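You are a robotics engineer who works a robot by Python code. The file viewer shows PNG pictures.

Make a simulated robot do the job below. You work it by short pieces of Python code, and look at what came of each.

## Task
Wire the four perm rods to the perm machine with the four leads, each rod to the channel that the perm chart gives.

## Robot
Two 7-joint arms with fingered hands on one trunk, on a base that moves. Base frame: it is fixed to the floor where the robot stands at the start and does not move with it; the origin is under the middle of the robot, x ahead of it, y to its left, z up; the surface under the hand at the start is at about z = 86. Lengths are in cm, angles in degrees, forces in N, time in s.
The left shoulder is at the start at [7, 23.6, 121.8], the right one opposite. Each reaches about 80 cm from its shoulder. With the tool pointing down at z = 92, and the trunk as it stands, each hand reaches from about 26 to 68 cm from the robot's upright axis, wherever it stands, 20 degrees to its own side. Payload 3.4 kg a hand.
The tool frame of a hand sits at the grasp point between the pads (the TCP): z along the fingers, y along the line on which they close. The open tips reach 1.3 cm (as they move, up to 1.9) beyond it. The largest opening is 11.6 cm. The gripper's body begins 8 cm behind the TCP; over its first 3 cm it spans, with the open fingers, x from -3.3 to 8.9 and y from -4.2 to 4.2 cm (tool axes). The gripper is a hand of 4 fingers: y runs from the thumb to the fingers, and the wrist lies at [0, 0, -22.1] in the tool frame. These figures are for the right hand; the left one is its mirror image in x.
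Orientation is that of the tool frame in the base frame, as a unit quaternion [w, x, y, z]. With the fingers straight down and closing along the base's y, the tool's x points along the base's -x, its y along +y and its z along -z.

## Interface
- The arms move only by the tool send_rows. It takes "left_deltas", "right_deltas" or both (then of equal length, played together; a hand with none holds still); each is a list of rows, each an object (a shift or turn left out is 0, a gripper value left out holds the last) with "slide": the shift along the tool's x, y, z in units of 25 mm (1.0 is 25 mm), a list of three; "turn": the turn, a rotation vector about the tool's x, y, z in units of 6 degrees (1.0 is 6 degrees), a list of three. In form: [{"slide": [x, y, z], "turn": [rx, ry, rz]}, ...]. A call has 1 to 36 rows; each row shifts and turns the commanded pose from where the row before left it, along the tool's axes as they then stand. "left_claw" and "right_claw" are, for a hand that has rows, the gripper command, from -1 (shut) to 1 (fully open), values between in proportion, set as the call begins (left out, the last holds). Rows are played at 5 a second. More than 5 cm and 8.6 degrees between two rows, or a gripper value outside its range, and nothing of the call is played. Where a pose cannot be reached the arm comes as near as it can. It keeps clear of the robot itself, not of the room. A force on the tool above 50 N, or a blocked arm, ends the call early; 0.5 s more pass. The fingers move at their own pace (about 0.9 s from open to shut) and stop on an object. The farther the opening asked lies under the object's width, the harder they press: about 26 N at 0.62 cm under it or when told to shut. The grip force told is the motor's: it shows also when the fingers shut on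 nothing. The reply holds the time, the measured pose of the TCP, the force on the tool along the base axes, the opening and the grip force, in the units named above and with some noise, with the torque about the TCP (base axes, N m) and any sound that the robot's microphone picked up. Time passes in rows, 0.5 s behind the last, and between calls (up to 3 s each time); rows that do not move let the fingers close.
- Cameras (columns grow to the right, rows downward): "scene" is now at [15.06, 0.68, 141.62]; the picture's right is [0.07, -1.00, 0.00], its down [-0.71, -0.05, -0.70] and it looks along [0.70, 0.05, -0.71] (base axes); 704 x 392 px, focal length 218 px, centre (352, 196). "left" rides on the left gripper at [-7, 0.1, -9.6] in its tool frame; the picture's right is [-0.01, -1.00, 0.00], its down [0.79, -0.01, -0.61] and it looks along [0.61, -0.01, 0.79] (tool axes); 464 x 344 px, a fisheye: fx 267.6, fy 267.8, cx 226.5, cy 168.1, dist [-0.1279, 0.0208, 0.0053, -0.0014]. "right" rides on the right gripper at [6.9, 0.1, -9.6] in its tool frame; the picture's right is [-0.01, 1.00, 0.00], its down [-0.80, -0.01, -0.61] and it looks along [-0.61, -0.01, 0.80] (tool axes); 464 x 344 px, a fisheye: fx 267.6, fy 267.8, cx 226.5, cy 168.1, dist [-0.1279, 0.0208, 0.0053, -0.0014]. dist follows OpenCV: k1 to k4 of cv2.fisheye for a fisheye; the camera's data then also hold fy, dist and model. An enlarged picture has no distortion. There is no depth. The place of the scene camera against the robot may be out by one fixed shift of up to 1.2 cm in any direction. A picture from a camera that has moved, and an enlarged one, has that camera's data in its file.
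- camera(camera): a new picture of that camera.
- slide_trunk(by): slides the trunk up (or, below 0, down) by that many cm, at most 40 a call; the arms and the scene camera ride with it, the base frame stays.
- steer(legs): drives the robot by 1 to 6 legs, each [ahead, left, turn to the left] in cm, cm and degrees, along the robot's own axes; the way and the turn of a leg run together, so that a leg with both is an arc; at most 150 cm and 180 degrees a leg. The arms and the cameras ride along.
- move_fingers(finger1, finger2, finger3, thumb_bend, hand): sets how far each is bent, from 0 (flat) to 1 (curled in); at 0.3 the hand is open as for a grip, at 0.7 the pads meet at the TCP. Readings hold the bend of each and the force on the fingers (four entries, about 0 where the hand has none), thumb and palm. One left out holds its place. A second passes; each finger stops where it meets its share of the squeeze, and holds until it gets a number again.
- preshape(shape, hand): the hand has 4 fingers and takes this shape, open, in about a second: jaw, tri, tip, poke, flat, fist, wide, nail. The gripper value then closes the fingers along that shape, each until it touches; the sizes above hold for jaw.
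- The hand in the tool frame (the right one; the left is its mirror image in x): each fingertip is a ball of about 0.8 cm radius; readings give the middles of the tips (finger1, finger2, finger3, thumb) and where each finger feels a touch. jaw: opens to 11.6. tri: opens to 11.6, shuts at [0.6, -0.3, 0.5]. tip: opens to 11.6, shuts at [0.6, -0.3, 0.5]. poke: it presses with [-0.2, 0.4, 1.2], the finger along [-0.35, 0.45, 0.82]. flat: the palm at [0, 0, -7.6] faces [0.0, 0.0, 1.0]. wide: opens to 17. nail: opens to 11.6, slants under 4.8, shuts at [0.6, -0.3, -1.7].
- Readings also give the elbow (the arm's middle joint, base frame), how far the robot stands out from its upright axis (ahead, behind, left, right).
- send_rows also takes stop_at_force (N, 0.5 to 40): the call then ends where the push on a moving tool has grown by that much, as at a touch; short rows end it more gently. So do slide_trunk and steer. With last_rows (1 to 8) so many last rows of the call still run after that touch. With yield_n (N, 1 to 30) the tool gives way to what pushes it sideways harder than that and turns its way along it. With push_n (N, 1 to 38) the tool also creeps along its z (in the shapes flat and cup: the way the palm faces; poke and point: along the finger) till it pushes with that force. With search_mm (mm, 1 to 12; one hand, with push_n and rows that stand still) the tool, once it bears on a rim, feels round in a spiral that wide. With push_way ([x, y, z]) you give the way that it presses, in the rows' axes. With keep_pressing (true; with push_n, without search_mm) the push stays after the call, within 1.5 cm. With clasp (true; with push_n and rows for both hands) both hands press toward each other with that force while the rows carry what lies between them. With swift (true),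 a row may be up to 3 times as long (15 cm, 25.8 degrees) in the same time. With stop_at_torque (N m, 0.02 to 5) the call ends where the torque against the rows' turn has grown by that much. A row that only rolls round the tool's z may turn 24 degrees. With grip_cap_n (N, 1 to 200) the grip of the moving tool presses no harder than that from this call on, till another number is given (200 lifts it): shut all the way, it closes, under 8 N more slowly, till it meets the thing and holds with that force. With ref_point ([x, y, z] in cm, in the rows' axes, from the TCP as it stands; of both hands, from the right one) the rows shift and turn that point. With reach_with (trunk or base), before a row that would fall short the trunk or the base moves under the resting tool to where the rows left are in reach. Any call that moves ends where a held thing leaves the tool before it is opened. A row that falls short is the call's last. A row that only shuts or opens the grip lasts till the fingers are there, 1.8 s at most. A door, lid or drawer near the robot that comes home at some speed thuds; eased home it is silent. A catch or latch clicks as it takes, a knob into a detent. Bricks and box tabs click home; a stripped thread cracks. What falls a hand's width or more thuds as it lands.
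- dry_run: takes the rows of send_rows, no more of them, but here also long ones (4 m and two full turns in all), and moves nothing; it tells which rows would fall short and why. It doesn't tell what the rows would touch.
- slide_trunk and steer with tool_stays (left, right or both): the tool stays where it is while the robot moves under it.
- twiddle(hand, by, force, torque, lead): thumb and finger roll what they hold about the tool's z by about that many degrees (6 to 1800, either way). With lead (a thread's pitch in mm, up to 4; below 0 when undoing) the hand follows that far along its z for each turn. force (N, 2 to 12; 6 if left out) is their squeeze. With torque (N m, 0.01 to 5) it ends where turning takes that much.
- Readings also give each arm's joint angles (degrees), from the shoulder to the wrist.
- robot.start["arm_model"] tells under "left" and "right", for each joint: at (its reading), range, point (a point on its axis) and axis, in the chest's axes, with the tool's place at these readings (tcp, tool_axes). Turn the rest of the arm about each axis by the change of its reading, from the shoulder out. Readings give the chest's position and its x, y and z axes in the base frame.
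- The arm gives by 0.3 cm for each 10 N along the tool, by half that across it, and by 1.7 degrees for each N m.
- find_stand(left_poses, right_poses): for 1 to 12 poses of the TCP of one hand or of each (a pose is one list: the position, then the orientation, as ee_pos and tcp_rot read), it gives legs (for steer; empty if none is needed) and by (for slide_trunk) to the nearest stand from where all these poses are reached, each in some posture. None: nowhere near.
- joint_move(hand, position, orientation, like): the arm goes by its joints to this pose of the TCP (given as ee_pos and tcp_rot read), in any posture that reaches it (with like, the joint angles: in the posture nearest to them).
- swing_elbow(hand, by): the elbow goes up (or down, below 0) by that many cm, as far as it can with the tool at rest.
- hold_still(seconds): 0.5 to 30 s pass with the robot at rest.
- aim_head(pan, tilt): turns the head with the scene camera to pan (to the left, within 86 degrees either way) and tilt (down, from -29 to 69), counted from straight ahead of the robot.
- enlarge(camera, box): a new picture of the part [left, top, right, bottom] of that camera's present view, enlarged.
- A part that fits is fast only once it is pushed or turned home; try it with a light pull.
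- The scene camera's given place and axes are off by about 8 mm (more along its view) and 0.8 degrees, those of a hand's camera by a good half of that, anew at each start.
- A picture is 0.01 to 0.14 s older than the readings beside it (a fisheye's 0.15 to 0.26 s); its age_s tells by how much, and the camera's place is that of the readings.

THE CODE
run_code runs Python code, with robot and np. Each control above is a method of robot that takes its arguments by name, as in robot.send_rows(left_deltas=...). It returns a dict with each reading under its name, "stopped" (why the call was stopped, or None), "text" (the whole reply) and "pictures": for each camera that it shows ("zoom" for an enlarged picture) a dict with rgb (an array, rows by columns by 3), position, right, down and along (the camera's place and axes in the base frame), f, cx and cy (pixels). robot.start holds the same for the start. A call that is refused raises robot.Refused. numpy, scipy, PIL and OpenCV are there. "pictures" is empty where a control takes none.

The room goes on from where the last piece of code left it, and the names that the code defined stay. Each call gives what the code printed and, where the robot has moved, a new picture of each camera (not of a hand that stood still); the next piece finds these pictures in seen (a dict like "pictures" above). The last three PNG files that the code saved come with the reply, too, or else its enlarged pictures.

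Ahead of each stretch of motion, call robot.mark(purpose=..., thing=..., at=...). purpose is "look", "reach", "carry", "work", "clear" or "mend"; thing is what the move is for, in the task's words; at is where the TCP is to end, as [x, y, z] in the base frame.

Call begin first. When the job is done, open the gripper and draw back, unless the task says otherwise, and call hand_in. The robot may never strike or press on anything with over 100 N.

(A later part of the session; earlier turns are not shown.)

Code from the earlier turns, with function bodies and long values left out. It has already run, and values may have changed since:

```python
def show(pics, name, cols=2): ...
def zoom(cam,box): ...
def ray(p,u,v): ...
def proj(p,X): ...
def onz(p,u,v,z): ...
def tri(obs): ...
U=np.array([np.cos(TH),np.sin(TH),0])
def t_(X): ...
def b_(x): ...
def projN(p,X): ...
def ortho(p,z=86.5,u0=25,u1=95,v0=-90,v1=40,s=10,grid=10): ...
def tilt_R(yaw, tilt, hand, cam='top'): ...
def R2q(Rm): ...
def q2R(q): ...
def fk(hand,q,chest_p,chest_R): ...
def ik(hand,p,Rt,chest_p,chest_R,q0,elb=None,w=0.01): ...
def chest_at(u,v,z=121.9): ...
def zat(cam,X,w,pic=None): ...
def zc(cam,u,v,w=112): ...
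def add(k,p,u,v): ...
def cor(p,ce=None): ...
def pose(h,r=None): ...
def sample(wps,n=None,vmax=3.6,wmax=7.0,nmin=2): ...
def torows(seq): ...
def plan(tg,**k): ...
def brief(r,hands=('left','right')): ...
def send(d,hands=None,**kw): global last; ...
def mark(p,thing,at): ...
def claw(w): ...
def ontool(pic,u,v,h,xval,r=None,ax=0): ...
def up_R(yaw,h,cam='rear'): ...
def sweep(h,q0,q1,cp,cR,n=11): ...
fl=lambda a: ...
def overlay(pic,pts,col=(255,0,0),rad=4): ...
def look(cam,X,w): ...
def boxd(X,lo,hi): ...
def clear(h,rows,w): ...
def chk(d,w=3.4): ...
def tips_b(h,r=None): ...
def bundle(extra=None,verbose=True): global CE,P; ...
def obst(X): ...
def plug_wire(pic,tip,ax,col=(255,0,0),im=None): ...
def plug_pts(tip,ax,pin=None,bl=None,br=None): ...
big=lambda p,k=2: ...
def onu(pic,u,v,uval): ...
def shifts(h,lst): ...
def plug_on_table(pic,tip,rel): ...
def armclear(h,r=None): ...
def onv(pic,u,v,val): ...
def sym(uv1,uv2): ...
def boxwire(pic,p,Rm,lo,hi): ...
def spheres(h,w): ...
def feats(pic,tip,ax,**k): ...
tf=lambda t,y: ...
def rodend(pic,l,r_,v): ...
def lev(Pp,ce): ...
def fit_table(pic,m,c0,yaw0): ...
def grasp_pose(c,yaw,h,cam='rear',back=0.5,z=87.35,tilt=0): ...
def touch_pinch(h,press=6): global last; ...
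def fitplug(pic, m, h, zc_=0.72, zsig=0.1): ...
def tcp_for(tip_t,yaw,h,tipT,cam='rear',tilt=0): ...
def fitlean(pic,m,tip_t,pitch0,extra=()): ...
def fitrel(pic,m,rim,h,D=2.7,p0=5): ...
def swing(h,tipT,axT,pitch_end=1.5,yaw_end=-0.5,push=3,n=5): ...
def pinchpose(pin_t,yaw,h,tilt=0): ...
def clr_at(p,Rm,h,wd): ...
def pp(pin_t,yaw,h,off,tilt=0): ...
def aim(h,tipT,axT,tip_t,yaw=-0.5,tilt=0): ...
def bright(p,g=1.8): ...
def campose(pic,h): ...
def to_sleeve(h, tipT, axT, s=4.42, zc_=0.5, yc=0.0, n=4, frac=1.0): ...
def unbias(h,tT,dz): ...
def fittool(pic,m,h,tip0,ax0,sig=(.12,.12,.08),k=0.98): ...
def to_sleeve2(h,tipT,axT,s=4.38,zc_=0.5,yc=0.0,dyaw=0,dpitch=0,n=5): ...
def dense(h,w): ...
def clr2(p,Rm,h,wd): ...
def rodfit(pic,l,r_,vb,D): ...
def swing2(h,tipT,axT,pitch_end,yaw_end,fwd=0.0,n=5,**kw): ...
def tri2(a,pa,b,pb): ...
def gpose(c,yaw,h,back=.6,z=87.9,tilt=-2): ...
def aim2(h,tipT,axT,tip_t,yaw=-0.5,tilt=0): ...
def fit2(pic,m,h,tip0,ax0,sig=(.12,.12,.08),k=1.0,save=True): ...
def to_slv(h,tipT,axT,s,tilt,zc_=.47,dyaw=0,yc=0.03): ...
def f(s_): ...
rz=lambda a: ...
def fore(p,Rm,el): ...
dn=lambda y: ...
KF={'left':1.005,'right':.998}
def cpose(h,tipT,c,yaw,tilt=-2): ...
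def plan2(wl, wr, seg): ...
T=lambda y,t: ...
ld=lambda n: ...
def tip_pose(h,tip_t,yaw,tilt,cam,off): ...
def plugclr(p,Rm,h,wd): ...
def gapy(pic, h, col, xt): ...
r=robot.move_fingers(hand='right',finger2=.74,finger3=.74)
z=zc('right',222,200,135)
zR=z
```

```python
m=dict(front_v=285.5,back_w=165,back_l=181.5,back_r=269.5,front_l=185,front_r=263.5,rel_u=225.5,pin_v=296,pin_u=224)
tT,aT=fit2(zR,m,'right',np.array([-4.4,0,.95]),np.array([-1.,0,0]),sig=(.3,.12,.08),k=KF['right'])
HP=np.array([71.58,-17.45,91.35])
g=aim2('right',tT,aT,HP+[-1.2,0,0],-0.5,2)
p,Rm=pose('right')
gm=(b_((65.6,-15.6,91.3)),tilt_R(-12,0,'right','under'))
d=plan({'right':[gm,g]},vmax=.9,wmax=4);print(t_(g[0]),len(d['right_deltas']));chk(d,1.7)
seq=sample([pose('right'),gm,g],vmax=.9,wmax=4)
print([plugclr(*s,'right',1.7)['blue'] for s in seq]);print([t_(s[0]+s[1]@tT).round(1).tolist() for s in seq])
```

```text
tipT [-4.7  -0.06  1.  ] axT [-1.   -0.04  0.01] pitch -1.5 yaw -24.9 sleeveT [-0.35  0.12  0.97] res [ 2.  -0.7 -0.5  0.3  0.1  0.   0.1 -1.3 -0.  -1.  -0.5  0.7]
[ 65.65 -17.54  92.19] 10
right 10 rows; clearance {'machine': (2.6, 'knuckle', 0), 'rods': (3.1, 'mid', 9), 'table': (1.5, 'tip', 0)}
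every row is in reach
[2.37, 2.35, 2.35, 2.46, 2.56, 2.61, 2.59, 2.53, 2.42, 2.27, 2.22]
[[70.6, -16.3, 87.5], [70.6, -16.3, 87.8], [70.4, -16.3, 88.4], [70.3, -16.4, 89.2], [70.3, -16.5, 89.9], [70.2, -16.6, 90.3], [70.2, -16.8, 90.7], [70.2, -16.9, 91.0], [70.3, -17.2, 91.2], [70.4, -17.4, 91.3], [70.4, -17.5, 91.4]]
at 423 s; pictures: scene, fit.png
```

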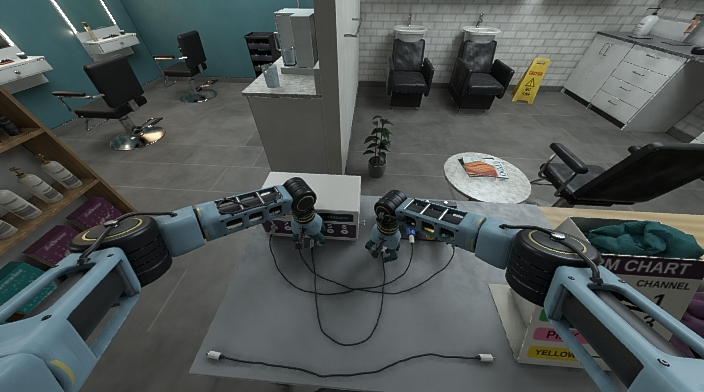

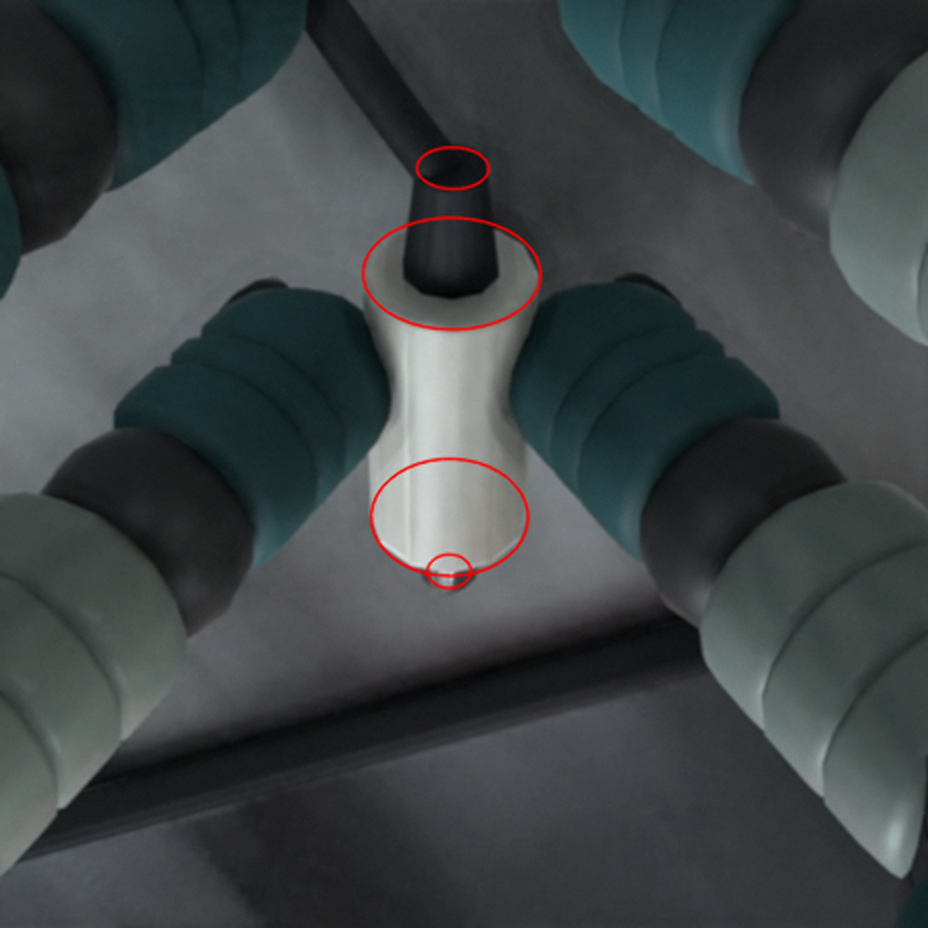

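```python
mark('carry','lead',g[0])
r=send(d)
z=zc('right',222,215,135);z['Rm']=pose('right')[1];zR=z
show([big(z,2)],'a.png',1)
```

```text
t 425.8 stopped None
right tcp [ 65.75 -17.71  92.35] z [ 0.03  0.   -1.  ] y [-0.03  1.    0.  ] F [-0.8  -0.78 -1.1 ] T [ 0.02  0.02 -0.01] w 1.74 grip 5.4
   tips [[1.91, 1.62, 0.44], [-1.89, 1.19, 0.69], [-1.97, -1.18, 0.53], [1.8, -1.55, 0.54]] ff [0.0, 5.3, 5.2, 0.0, 0.0, 0.0] bend [0.64, 0.66, 0.66, 0.65]
   q [71.2, 23.9, -95.3, 77.3, -106.0, 72.6, 144.7] elbow [ 46.06 -40.24 123.51]
  | right_touch: [-, [-1.8, 0.73, 0.85], [-1.96, -0.69, 0.81], -]
  | right joints allow a turn about the tool's z of: [30.0, -310.0]
  | chest position: [16.81, -2.74, 132.46]
  | stops so far: 1, the hardest at 54 N
at 426 s; pictures: scene, right, a.png
```

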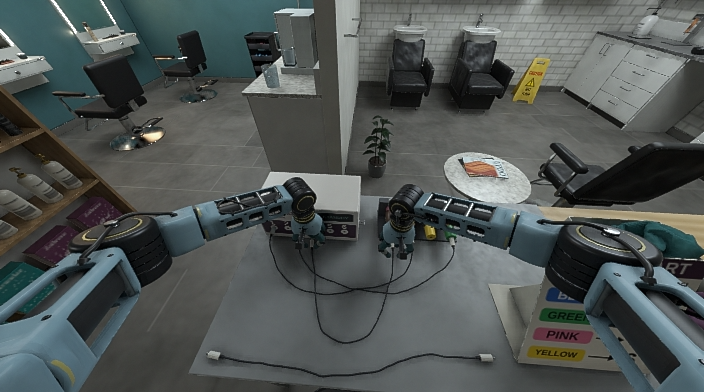

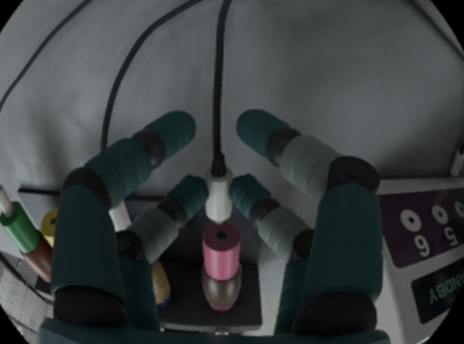

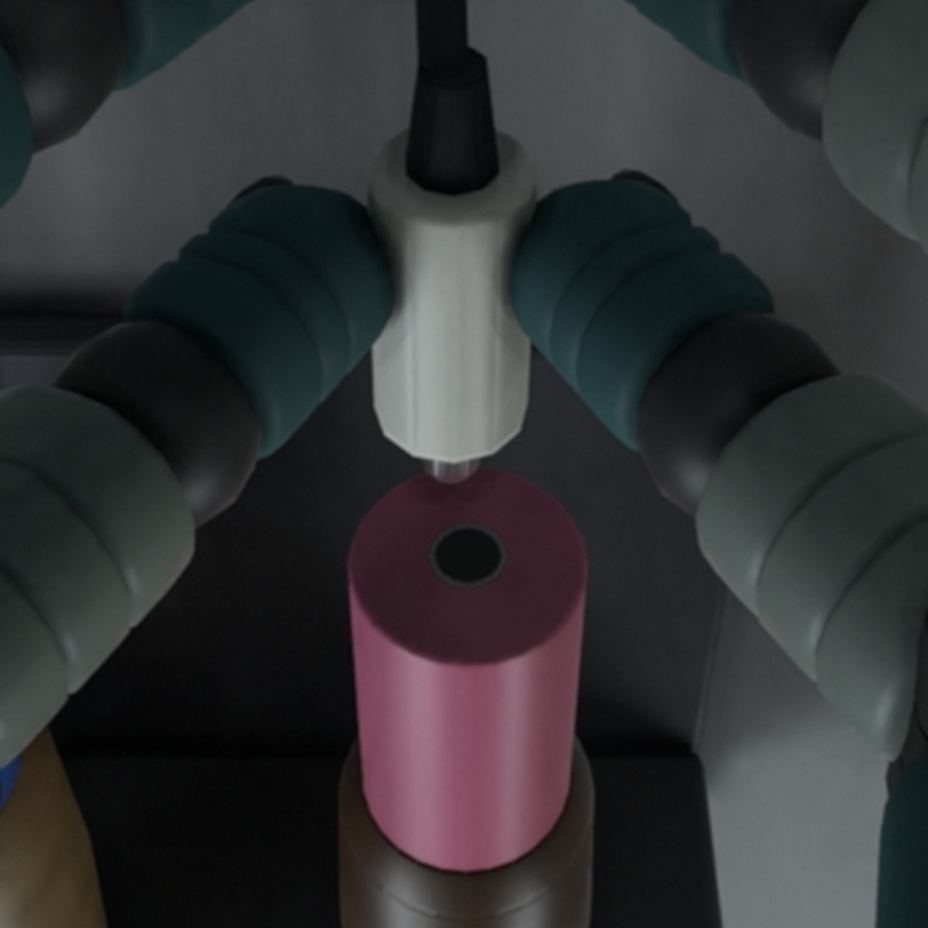

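```python
m=dict(front_v=230.5,back_w=113,back_l=184,back_r=269,front_l=186.5,front_r=264.5,rel_u=226.5,pin_v=242,pin_u=226)
tT,aT=fit2(zR,m,'right',tT,aT,sig=(.15,.12,.08),k=KF['right'],save=False)
Rm=zR['Rm'];pc=zR['position']-Rm@np.array([6.9,.1,-9.6])
print('tip',t_(pc+Rm@tT))
for u in (71.5,71.6,71.7): print(u,t_(onu(cor(zR),234,277.5,u)))
```

```text
tipT [-4.75  0.04  1.05] axT [-1.   -0.03 -0.  ] pitch 1.9 yaw -0.1 sleeveT [-0.4   0.18  1.05] res [ 2.4 -0.8 -0.6  0.5  1.1 -0.6  0.  -1.6 -0.5 -0.3  0.8  0.6]
tip [ 70.25 -17.5   91.4 ]
71.5 [ 61.96 -39.5   90.9 ]
71.6 [ 62.05 -39.53  90.83]
71.7 [ 62.15 -39.56  90.75]
at 426 s; pictures: none, as the robot has not moved
```

```python
for u in (71.5,71.6,71.7): print(u,onu(cor(zR),234,277.5,u))
f=rodfit(zR,174,293.8,332.5,2.4)
```

```text
71.5 [ 71.5  -16.92  90.9 ]
71.6 [ 71.6  -16.92  90.83]
71.7 [ 71.7  -16.92  90.75]
face [ 71.54 -17.33  91.44]
at 426 s; pictures: none, as the robot has not moved
```

```python
for u in (71.5,71.6): print(u,onu(zR,234,277.5,u))
```

```text
71.5 [ 71.5  -17.33  91.42]
71.6 [ 71.6  -17.33  91.35]
at 426 s; pictures: none, as the robot has not moved
```

```python
r=send({'right_deltas':shifts('right',[(0.25,0.1,0),(0.4,0.08,0),(0.25,0,0)])})
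z=zc('right',222,215,135);z['Rm']=pose('right')[1];zR=z
show([big(z,2)],'a.png',1)
```

```text
t 426.8 stopped None
right tcp [ 66.44 -17.44  92.23] z [ 0.03  0.01 -1.  ] y [-0.03  1.    0.01] F [0.19 0.25 0.  ] T [ 0.03 -0.    0.  ] w 1.74 grip 5.8
   tips [[1.91, 1.62, 0.44], [-1.89, 1.19, 0.69], [-1.97, -1.18, 0.53], [1.8, -1.55, 0.54]] ff [0.1, 5.3, 5.3, 0.0, 0.1, 0.0] bend [0.64, 0.66, 0.66, 0.65]
   q [71.2, 22.2, -95.0, 74.0, -105.3, 72.6, 143.0] elbow [ 46.13 -39.34 123.56]
  | right_touch: [-, [-1.81, 0.7, 0.78], [-1.96, -0.77, 0.79], -]
  | right joints allow a turn about the tool's z of: [30.0, -310.0]
  | chest position: [16.82, -2.73, 132.46]
  | stops so far: 1, the hardest at 54 N
at 427 s; pictures: scene, right, a.png
```

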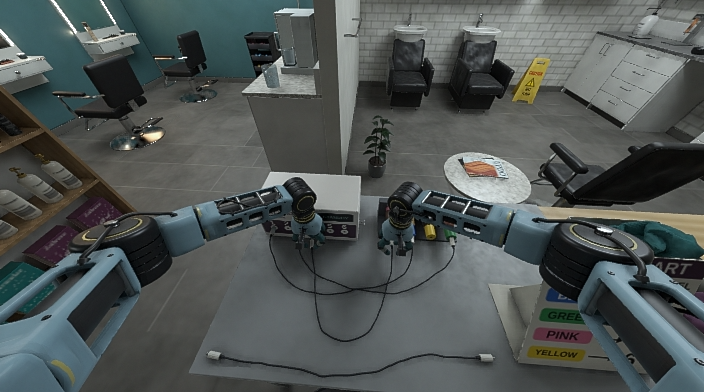

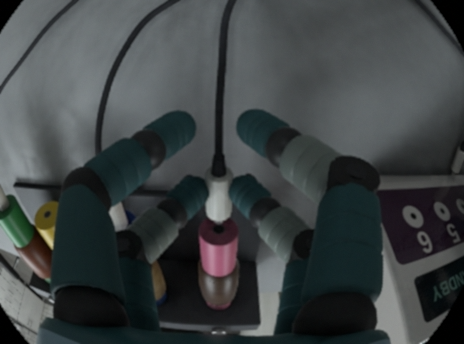

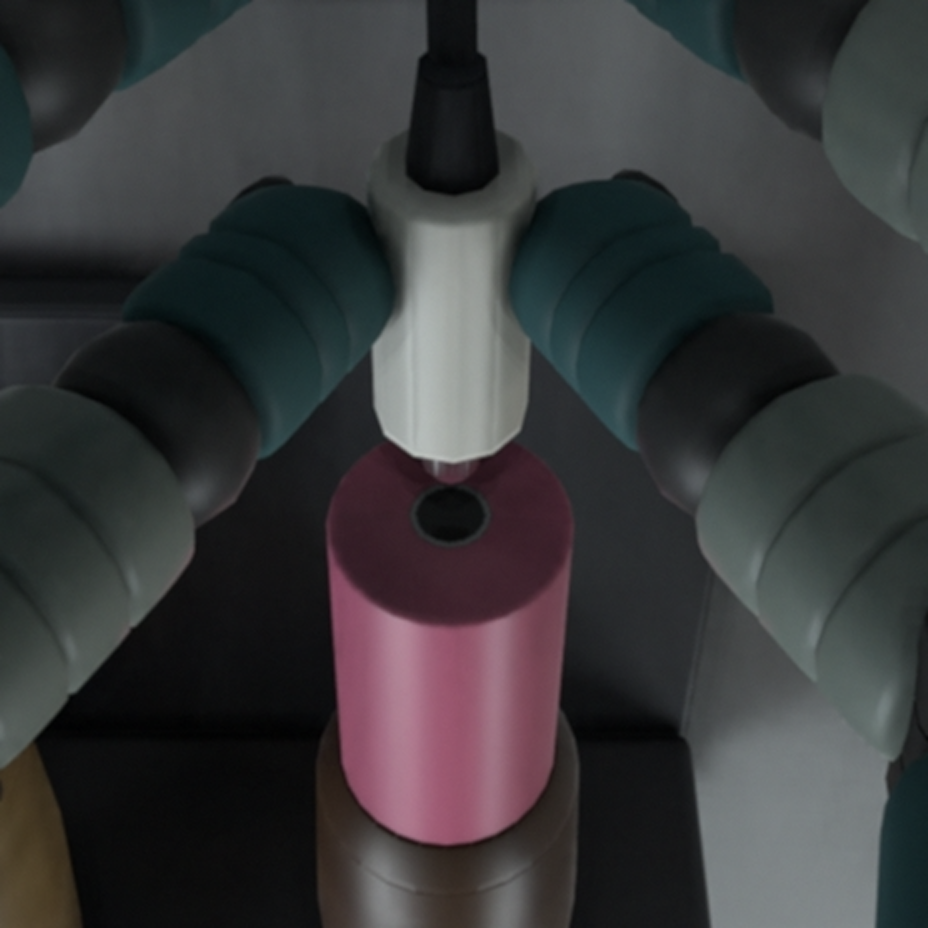

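```python
Rm=zR['Rm'];pc=zR['position']-Rm@np.array([6.9,.1,-9.6])
print('tip',t_(pc+Rm@tT))
f=rodfit(zR,163.2,287,312.5,2.4)
print(onu(zR,225.3,257.3,f[0]))
```

```text
tip [ 71.26 -17.37  91.36]
face [ 71.84 -17.46  91.49]
[ 71.84 -17.46  91.45]
at 427 s; pictures: none, as the robot has not moved
```

```python
mark('work','lead',pose('right')[0]+1.0*U)
rows=shifts('right',[(0.15,-0.03,0.07),(0.15,-0.02,0.03),(.1,0,0)]+[(0.055,0,0)]*18)
r=send({'right_deltas':rows},stop_at_force=1.8)
z=zc('right',222,215,135);z['Rm']=pose('right')[1];zR=z
show([big(z,2)],'a.png',1)
```

```text
t 428.9 stopped stopped in row 8 (right hand): the force on the tool changed by as much as was asked; the commanded pose now lies on the row's line, as far along as the tool got
right tcp [ 67.02 -17.43  92.34] z [ 0.03  0.   -1.  ] y [-0.03  1.    0.  ] F [-1.59 -0.3  -1.  ] T [0.   0.03 0.01] w 1.74 grip 4.8
   tips [[1.91, 1.62, 0.44], [-1.89, 1.19, 0.69], [-1.97, -1.18, 0.53], [1.8, -1.55, 0.54]] ff [0.0, 5.1, 5.3, 0.1, 0.0, 0.1] bend [0.64, 0.66, 0.67, 0.65]
   q [71.4, 21.4, -94.7, 72.3, -105.0, 72.7, 141.9] elbow [ 46.38 -39.12 123.65]
  | right_touch: [-, [-1.83, 0.68, 0.87], [-1.89, -0.53, 0.78], -]
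  | right joints allow a turn about the tool's z of: [30.0, -310.0]
  | chest position: [16.79, -2.75, 132.46]
  | stops so far: 1, the hardest at 54 N
  | stopped in row 8 (right hand): the force on the tool changed by as much as was asked; the commanded pose now lies on the row's line, as far along as the tool got
at 429 s; pictures: scene, right, a.png
```

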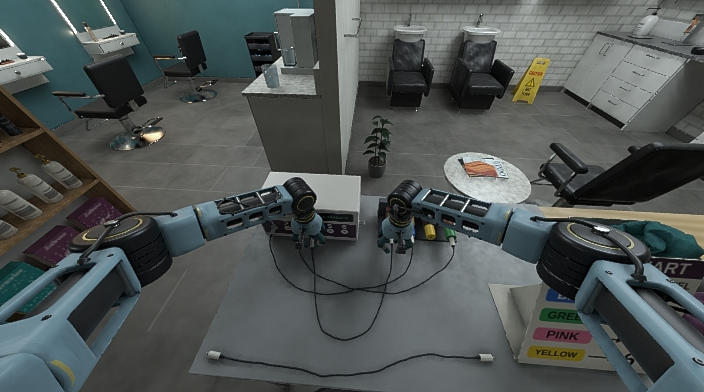

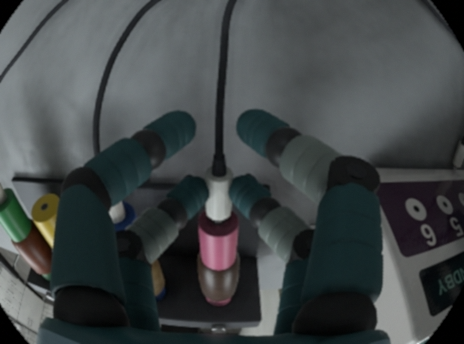

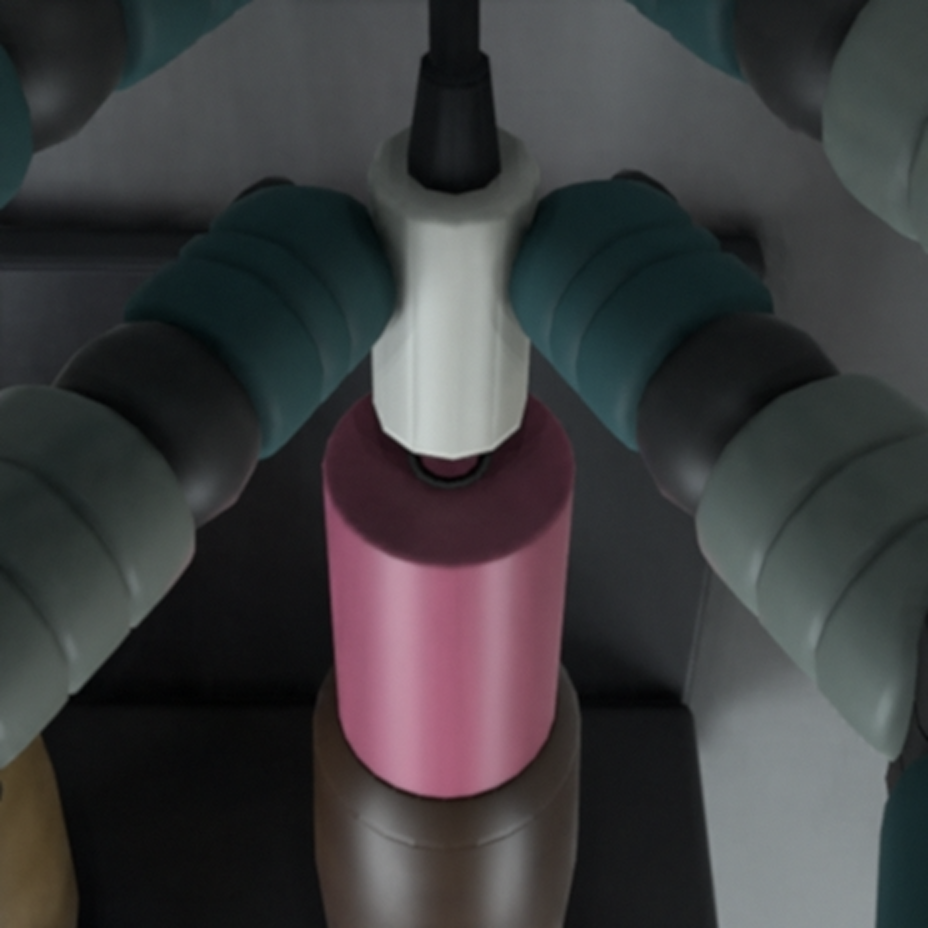

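```python
m=dict(front_v=229.5,back_w=112,back_l=184.3,back_r=270,front_l=186.3,front_r=264.3,rel_u=227.5,pin_u=225)
tT,aT=fit2(zR,m,'right',tT,aT,sig=(.15,.12,.08),k=KF['right'],save=False)
Rm=zR['Rm'];pc=zR['position']-Rm@np.array([6.9,.1,-9.6])
print('tip',t_(pc+Rm@tT))
f=rodfit(zR,161.7,288,283.5,2.4)
```

```text
tipT [-4.67 -0.02  1.09] axT [-1.   -0.04  0.03] pitch 0.1 yaw -0.5 sleeveT [-0.32  0.16  0.96] res [ 0.3 -0.1 -0.6  0.5  0.9 -0.7  0.1 -0.1  0.6 -0.5  0.5]
tip [ 71.65 -17.31  91.38]
face [ 71.62 -17.31  91.38]
at 429 s; pictures: none, as the robot has not moved
```

```python
r=swing('right',tT,aT,pitch_end=14,yaw_end=-0.5,push=2,n=6)
z=zc('right',222,205,135);z['Rm']=pose('right')[1];zR=z
show([big(z,2)],'a.png',1)
```

```text
swing [  0.56 -13.89  -0.07]
t 430.6 stopped None
right tcp [ 67.14 -17.5   91.23] z [ 0.28  0.   -0.96] y [-0.03  1.   -0.01] F [-4.36  0.56  0.2 ] T [-0.    0.05  0.01] w 1.74 grip 5.5
   tips [[1.91, 1.62, 0.44], [-1.89, 1.19, 0.69], [-1.97, -1.18, 0.53], [1.8, -1.55, 0.54]] ff [0.0, 5.3, 5.6, 0.0, 0.0, 0.0] bend [0.64, 0.66, 0.67, 0.65]
   q [70.3, 26.9, -99.2, 85.9, -123.0, 64.6, 157.2] elbow [ 45.24 -41.61 123.06]
  | right_touch: [-, [-1.79, 0.73, 0.77], [-1.93, -0.58, 0.85], -]
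  | right joints allow a turn about the tool's z of: [20.0, -340.0]
  | chest position: [16.72, -2.76, 132.44]
  | stops so far: 1, the hardest at 54 N
at 431 s; pictures: scene, right, a.png
```

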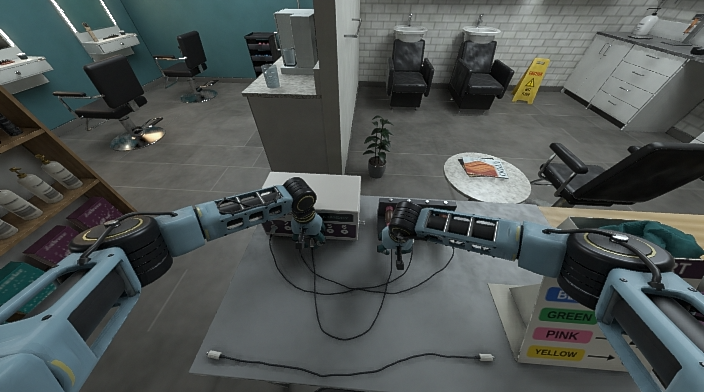

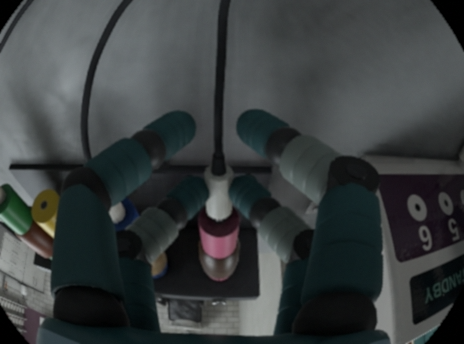

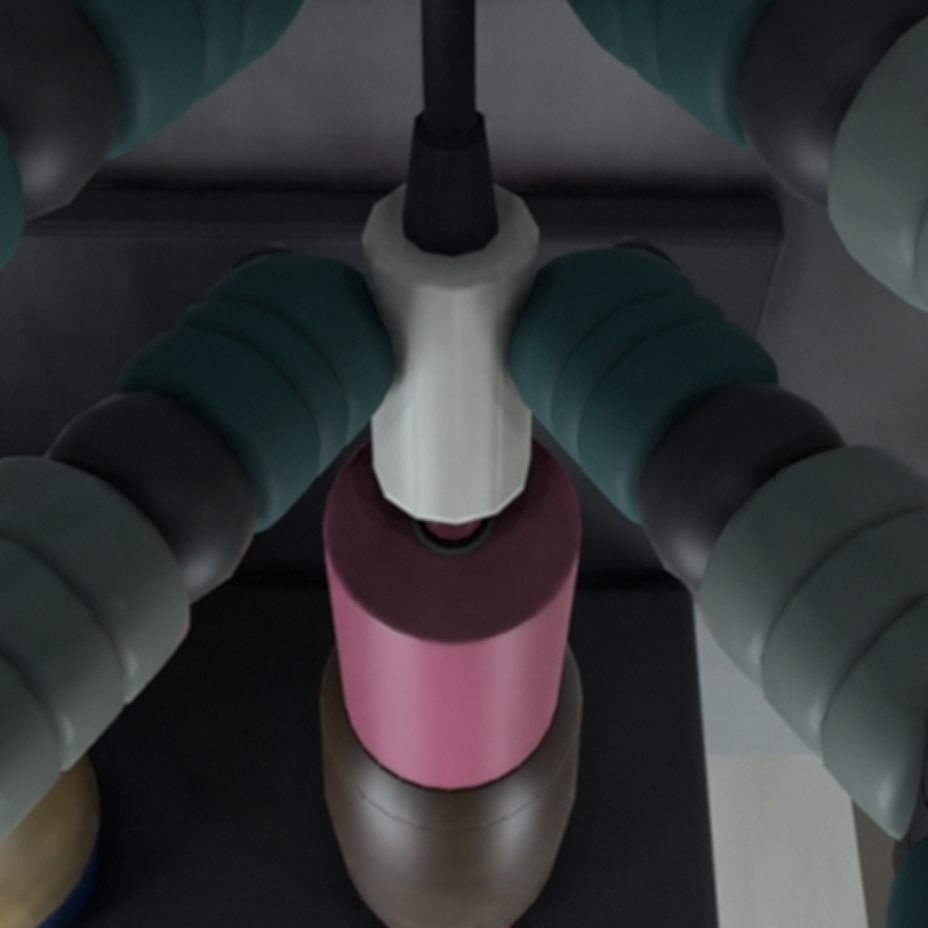

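```python
m=dict(front_v=261.5,back_w=143.5,back_l=181.5,back_r=270,front_l=186,front_r=266,rel_u=224.5,pin_u=226.5)
tT,aT=fit2(zR,m,'right',tT,aT,sig=(.15,.12,.08),k=KF['right'],save=True)
Rm=zR['Rm'];pc=zR['position']-Rm@np.array([6.9,.1,-9.6])
print('tip',t_(pc+Rm@tT))
f=rodfit(zR,161.7,290.7,321.5,2.4)
```

```text
tipT [-4.58  0.    1.09] axT [-1.   -0.03  0.05] pitch 13.1 yaw 0.3 sleeveT [-0.23  0.12  0.87] res [ 0.1 -0.1 -0.6  0.   1.2 -0.8  0.4 -0.2  0.6  0.2  0.1]
tip [ 71.75 -17.39  91.34]
face [ 71.66 -17.39  91.32]
at 431 s; pictures: fit.png
```

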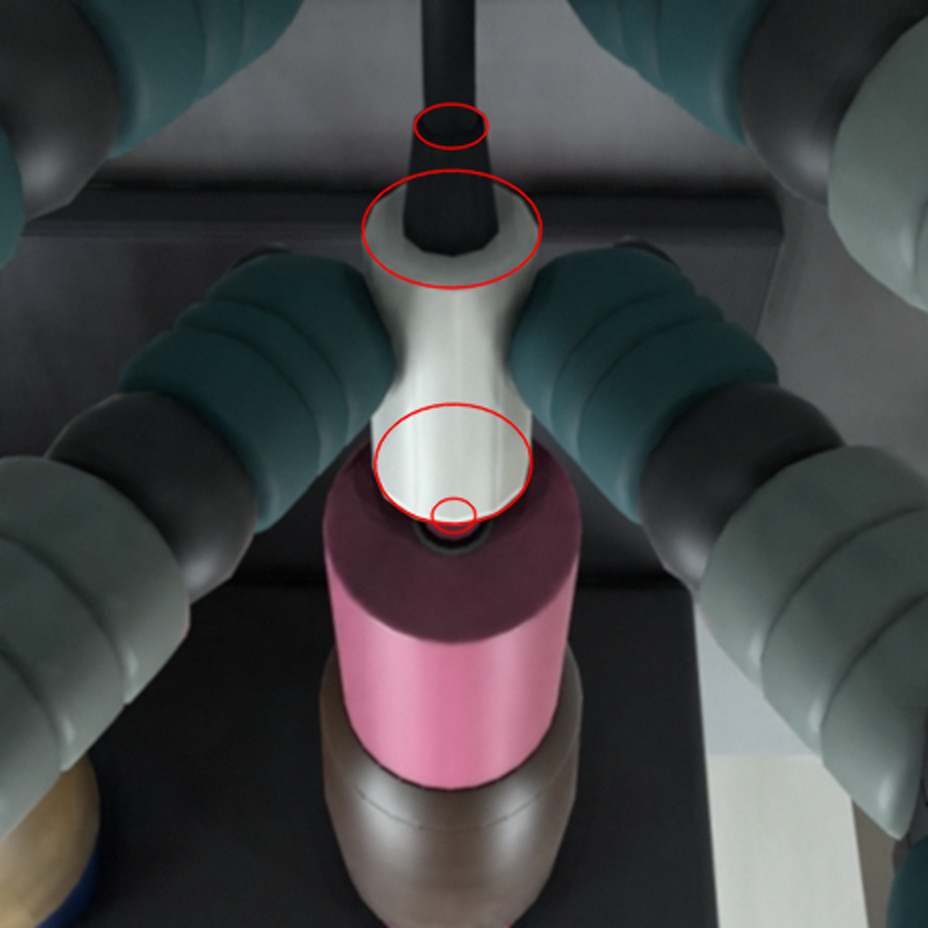

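```python
r=robot.move_fingers(hand='right',finger2=.635,finger3=.635);last=r;brief(r,['right'])
z=zc('right',222,195,135);z['Rm']=pose('right')[1];zR=z
show([big(z,2)],'a.png',1)
```

```text
t 431.5 stopped None
right tcp [ 67.23 -17.4   91.27] z [ 0.28  0.   -0.96] y [-0.03  1.   -0.01] F [-0.03  0.22  0.4 ] T [ 0.01 -0.01 -0.01] w 1.74 grip 0.2
   tips [[1.91, 1.62, 0.44], [-1.9, 1.87, 0.5], [-1.94, -1.87, 0.5], [1.8, -1.55, 0.54]] ff [0.0, 0.1, 0.1, 0.1, 0.1, 0.0] bend [0.64, 0.62, 0.62, 0.65]
   q [70.3, 26.8, -99.1, 85.7, -122.9, 64.6, 157.1] elbow [ 45.24 -41.61 123.06]
  | left_mean force: [0.01, 0.02, 0.03]
  | right_mean force: [-1.21, -0.38, -0.24]
  | chest position: [16.77, -2.72, 132.44]
  | stops so far: 1, the hardest at 54 N
at 432 s; pictures: scene, a.png
```

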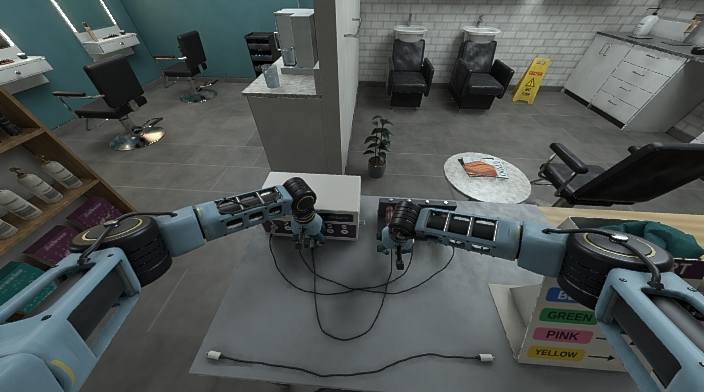

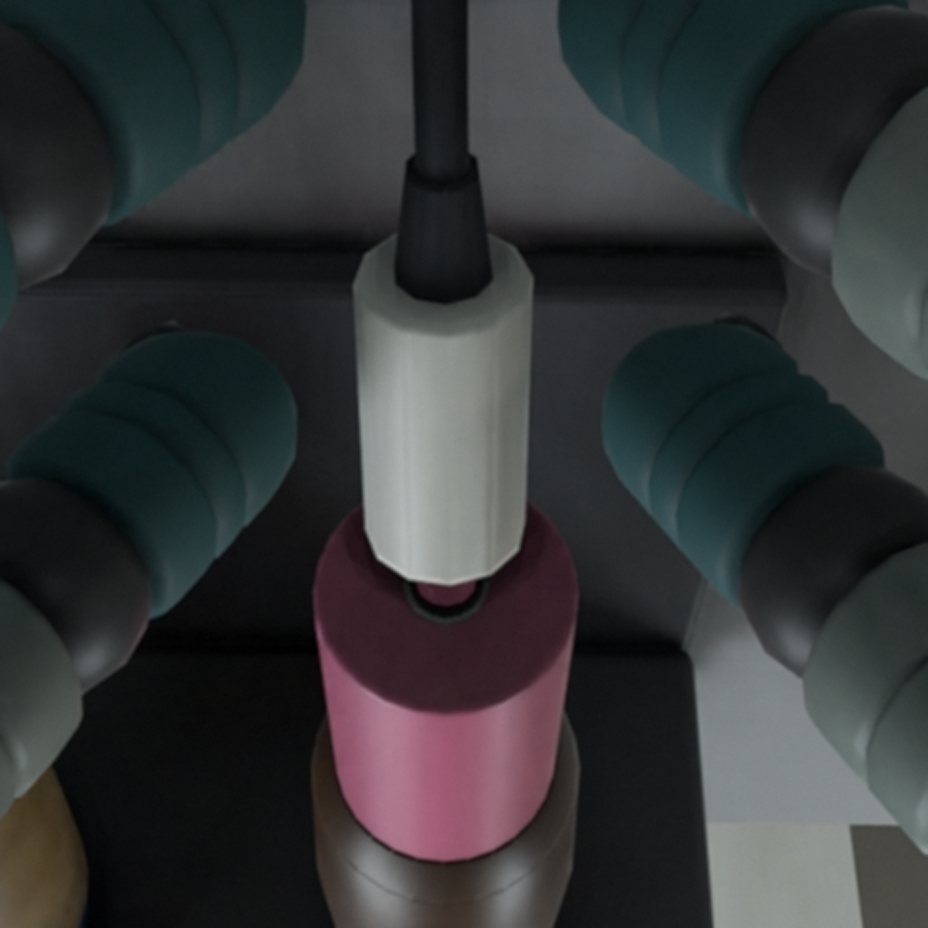

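```python
m=dict(front_v=292.5,back_w=167.5,back_l=177,back_r=267,front_l=182,front_r=263.5,rel_u=221,pin_u=223)
tT,aT=fit2(zR,m,'right',tT+[.1,0,0],aT,sig=(.15,.12,.06),k=KF['right'],save=True)
p2,R2=to_slv('right',tT,aT,4.45,10)
p,Rm=pose('right');print(Rm.T@(p2-p),plugclr(p2,R2,'right',2.0))
print('rear tips',[t_(p2+R2@np.array(x)) for x in ((1.9,1.6,.5),(1.8,-1.55,.5))])
```

```text
tipT [-4.43 -0.05  1.09] axT [-1.   -0.03  0.02] pitch 14.5 yaw 0.3 sleeveT [-0.08  0.07  0.98] res [ 0.1 -0.  -0.5  0.2  1.  -0.8  0.2 -0.   0.3 -0.4 -0.1]
to [ 65.52 -17.37  90.46] yaw 0.3
[1.86 0.09 0.31] {'blue': 1.16, 'green': 12.59, 'ch3': 22.72, 'ch1': 32.24}
rear tips [array([ 63.73, -15.78,  89.64]), array([ 63.85, -18.93,  89.65])]
at 432 s; pictures: fit.png
```

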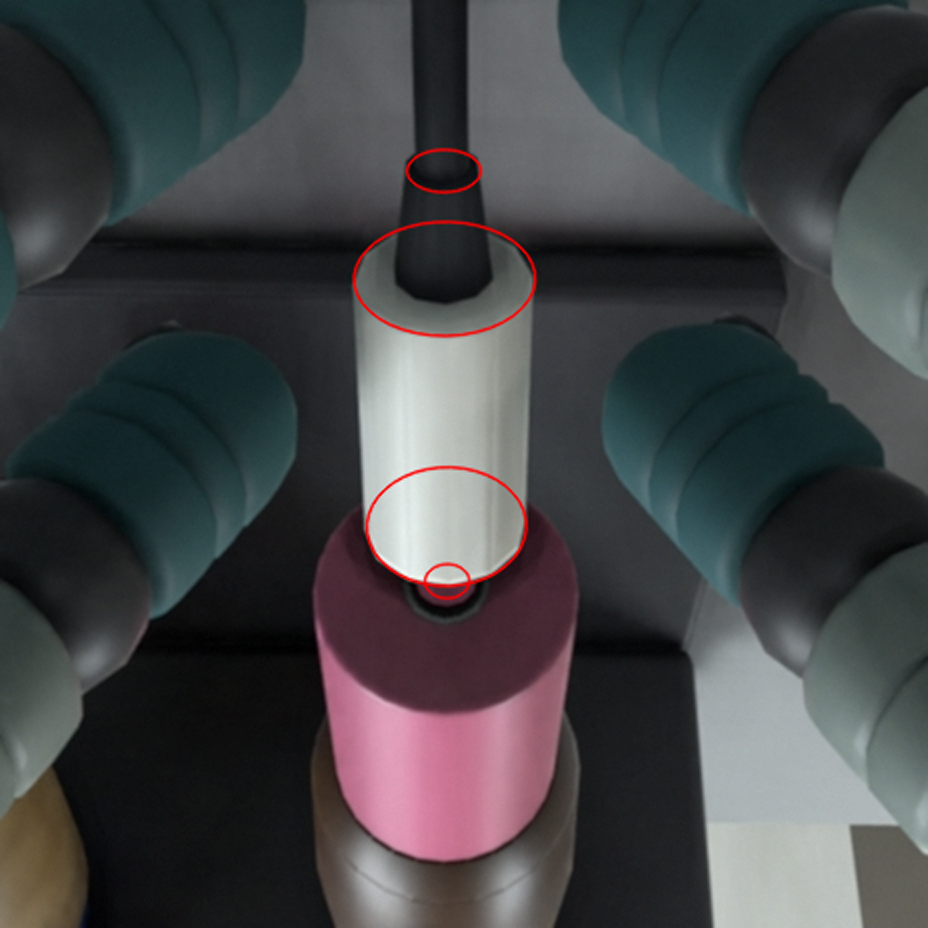

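```python
p2,R2=to_slv('right',tT,aT,4.45,13.5,yc=0.02)
print(plugclr(p2,R2,'right',2.0))
p,Rm=pose('right');tipW=p+Rm@tT;axW=Rm@aT
mark('reach','lead',p2)
d=plan({'right':[(p2,R2)]},vmax=.7,wmax=3)
r=send(d)
p,Rm=pose('right');tT=Rm.T@(tipW-p);aT=Rm.T@axW;print(tT,aT)
z=zc('right',222,215,135);z['Rm']=pose('right')[1];zR=z
show([big(z,2)],'a.png',1)
```

```text
to [ 65.52 -17.36  90.34] yaw 0.3
{'blue': 1.22, 'green': 12.61, 'ch3': 22.72, 'ch1': 32.24}
t 433.0 stopped None
right tcp [ 65.55 -17.42  90.29] z [ 0.23 -0.   -0.97] y [-0.    1.   -0.01] F [ 0.85 -0.61  0.2 ] T [ 0.02 -0.05  0.  ] w 1.74 grip 0.0
   tips [[1.91, 1.62, 0.44], [-1.93, 1.8, 0.66], [-1.94, -1.87, 0.5], [1.8, -1.55, 0.54]] ff [0.0, 0.0, 0.1, 0.0, 0.0, 0.0] bend [0.64, 0.63, 0.62, 0.65]
   q [69.1, 27.2, -99.0, 86.7, -121.7, 65.7, 158.5] elbow [ 45.25 -41.76 122.9 ]
  | right joints allow a turn about the tool's z of: [40.0, -340.0]
  | chest position: [16.78, -2.75, 132.42]
  | stops so far: 1, the hardest at 54 N
[-6.34  0.09  0.29] [-1.    0.   -0.02]
at 433 s; pictures: scene, right, a.png
```

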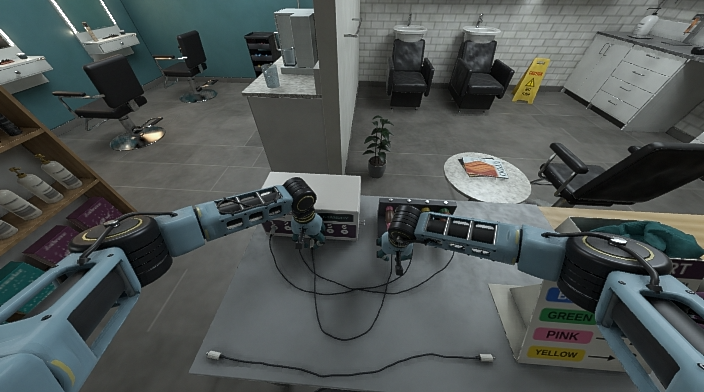

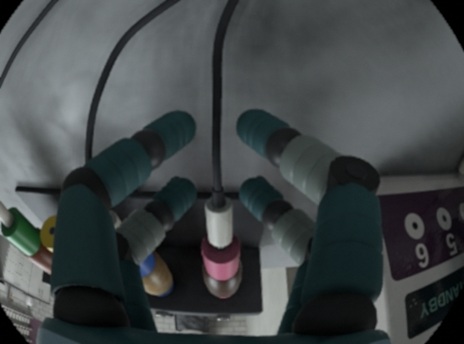

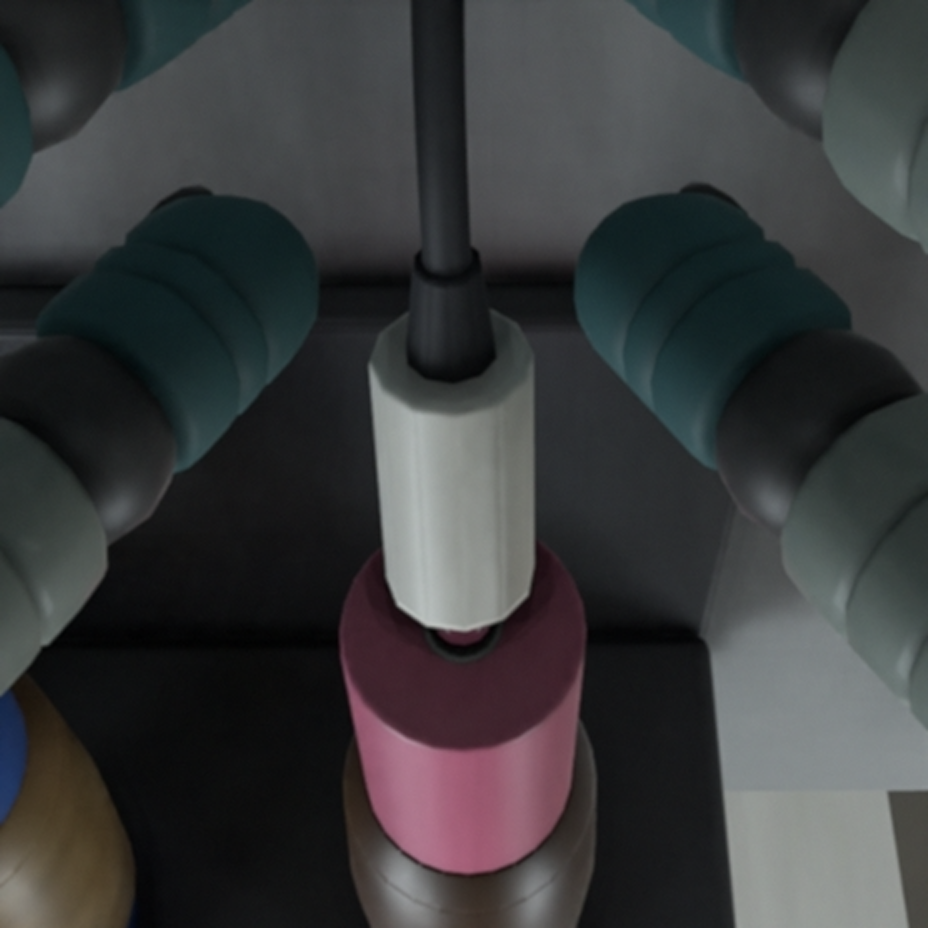

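```python
m=dict(front_v=315.5,back_w=207.5,back_l=184.5,back_r=267.5,front_l=193,front_r=267.5,rel_u=223.5,pin_u=231.5)
tT,aT=fit2(zR,m,'right',tT,aT,sig=(.15,.15,.15),k=KF['right'],save=True)
Rm=zR['Rm'];pc=zR['position']-Rm@np.array([6.9,.1,-9.6])
print('tip',t_(pc+Rm@tT))
f=rodfit(zR,169.7,293,375,2.4)
print('axis at pinch x=-1.9:',tT+aT*((-1.9-tT[0])/aT[0]),'s',(-1.9-tT[0])/abs(aT[0]))
```

```text
tipT [-6.29  0.08  0.38] axT [-1.   -0.   -0.02] pitch 14.1 yaw 0.3 sleeveT [-1.94  0.08  0.45] res [ 0.1 -0.1 -0.3 -0.   0.3 -0.1  0.2 -0.1  0.3 -0.1  0.6]
tip [ 71.6  -17.25  91.39]
face [ 71.5  -17.26  91.4 ]
axis at pinch x=-1.9: [-1.9   0.08  0.46] s 4.3862208888685394
at 433 s; pictures: fit.png
```

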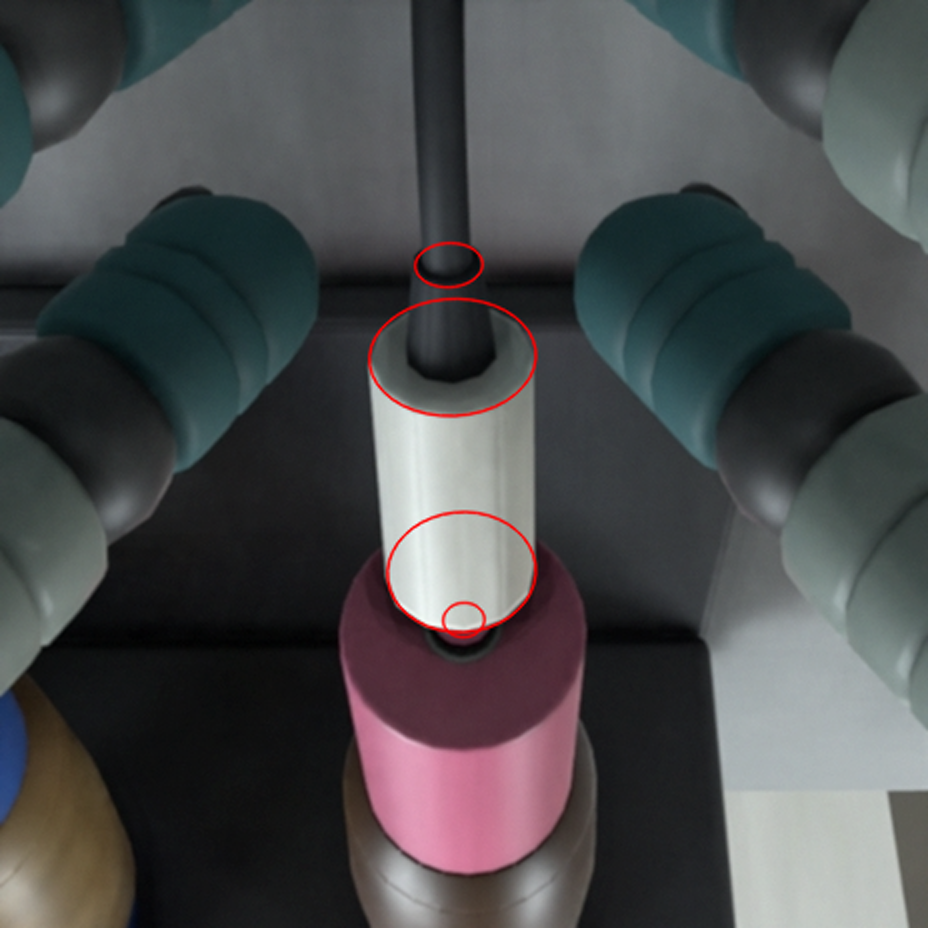

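```python
r=robot.move_fingers(hand='right',finger2=.75,finger3=.75);last=r;brief(r,['right'])
z=zc('right',222,215,135);z['Rm']=pose('right')[1];zR=z
show([big(z,2)],'a.png',1)
```

```text
t 433.8 stopped None
right tcp [ 65.53 -17.45  90.29] z [ 0.23 -0.   -0.97] y [-0.    1.   -0.01] F [-0.35 -0.09  0.3 ] T [-0.02 -0.02  0.01] w 1.74 grip 4.9
   tips [[1.91, 1.62, 0.44], [-1.92, 0.82, 0.31], [-1.91, -0.82, 0.31], [1.8, -1.55, 0.54]] ff [0.1, 4.9, 4.8, 0.1, 0.1, 0.1] bend [0.64, 0.7, 0.7, 0.65]
   q [69.0, 27.2, -99.0, 86.7, -121.7, 65.8, 158.5] elbow [ 45.25 -41.76 122.9 ]
  | left_mean force: [0.0, -0.04, -0.15]
  | right_mean force: [-0.44, 0.07, 0.12]
  | right_touch: [-, [-1.98, 0.3, 0.33], [-1.94, -0.37, 0.41], -]
  | chest position: [16.76, -2.76, 132.42]
  | stops so far: 1, the hardest at 54 N
at 434 s; pictures: scene, a.png
```

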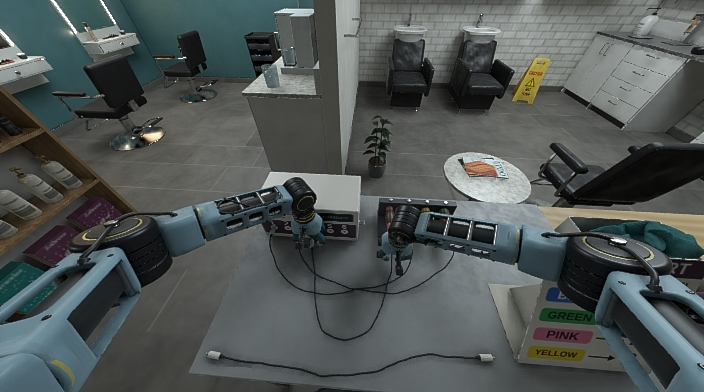

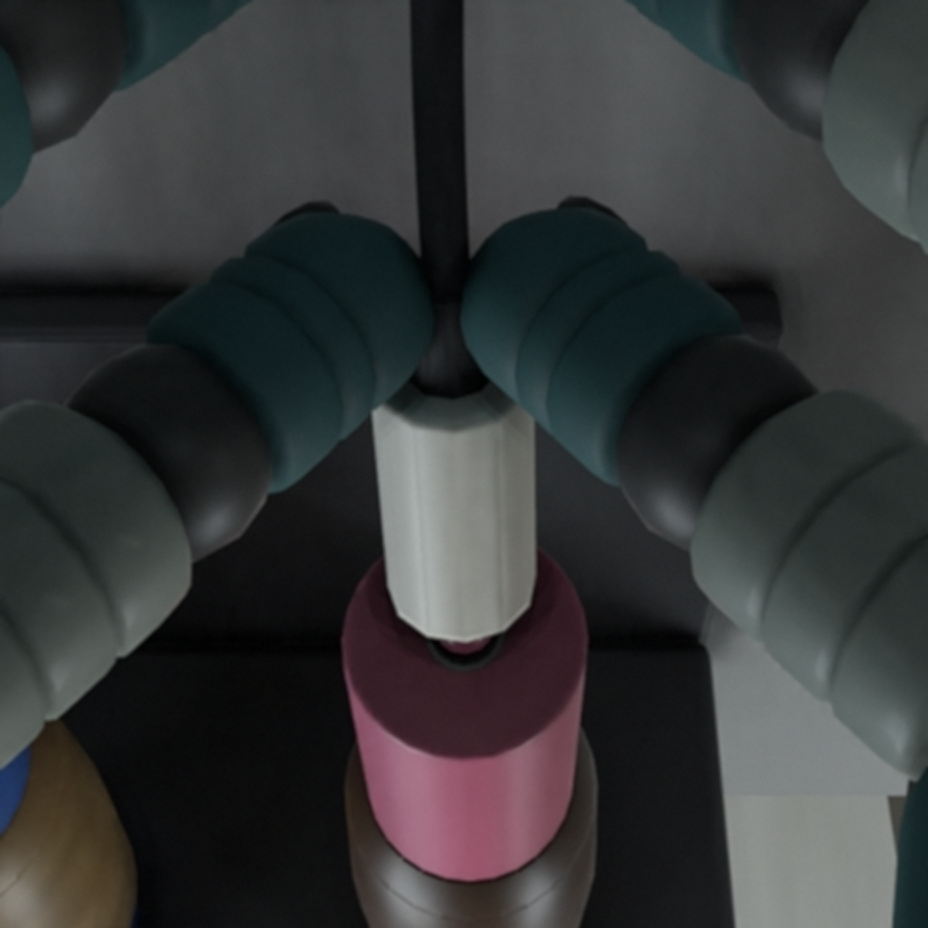

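```python
m=dict(front_v=321,back_w=215.5,back_l=186,back_r=268.3,front_l=193.5,front_r=268.3,pin_u=232.5)
tT,aT=fit2(zR,m,'right',tT+[-.05,0,-.03],aT,sig=(.1,.1,.08),k=KF['right'],save=False)
mark('work','lead',b_((66.2,-17.4,91.7)))
r=swing('right',tT,aT,pitch_end=1.5,yaw_end=-0.5,push=3,n=6)
z=zc('right',222,215,135);z['Rm']=pose('right')[1];zR=z
show([big(z,2)],'a.png',1)
```

```text
tipT [-6.37  0.09  0.34] axT [-1. -0. -0.] pitch 13.3 yaw 0.1 sleeveT [-2.02  0.1   0.36] res [-0.  -0.  -0.6  0.5  0.6 -0.1 -0.4 -0.3  0.1 -0.1]
swing [-0.03 11.8   0.6 ]
t 435.4 stopped None
right tcp [ 65.34 -17.37  91.64] z [ 0.03  0.   -1.  ] y [0. 1. 0.] F [-0.83 -0.87  0.3 ] T [-0.    0.02 -0.02] w 1.74 grip 5.5
   tips [[1.91, 1.62, 0.44], [-1.92, 0.82, 0.31], [-1.91, -0.82, 0.31], [1.8, -1.55, 0.54]] ff [0.1, 4.9, 4.9, 0.0, 0.0, 0.0] bend [0.64, 0.7, 0.7, 0.65]
   q [70.0, 23.2, -94.8, 76.5, -107.0, 72.6, 146.8] elbow [ 46.04 -39.98 123.04]
  | right_touch: [-, [-1.85, 0.38, 0.3], [-1.9, -0.28, 0.4], -]
  | right joints allow a turn about the tool's z of: [30.0, -320.0]
  | chest position: [16.76, -2.75, 132.42]
  | stops so far: 1, the hardest at 54 N
at 435 s; pictures: scene, right, a.png
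```

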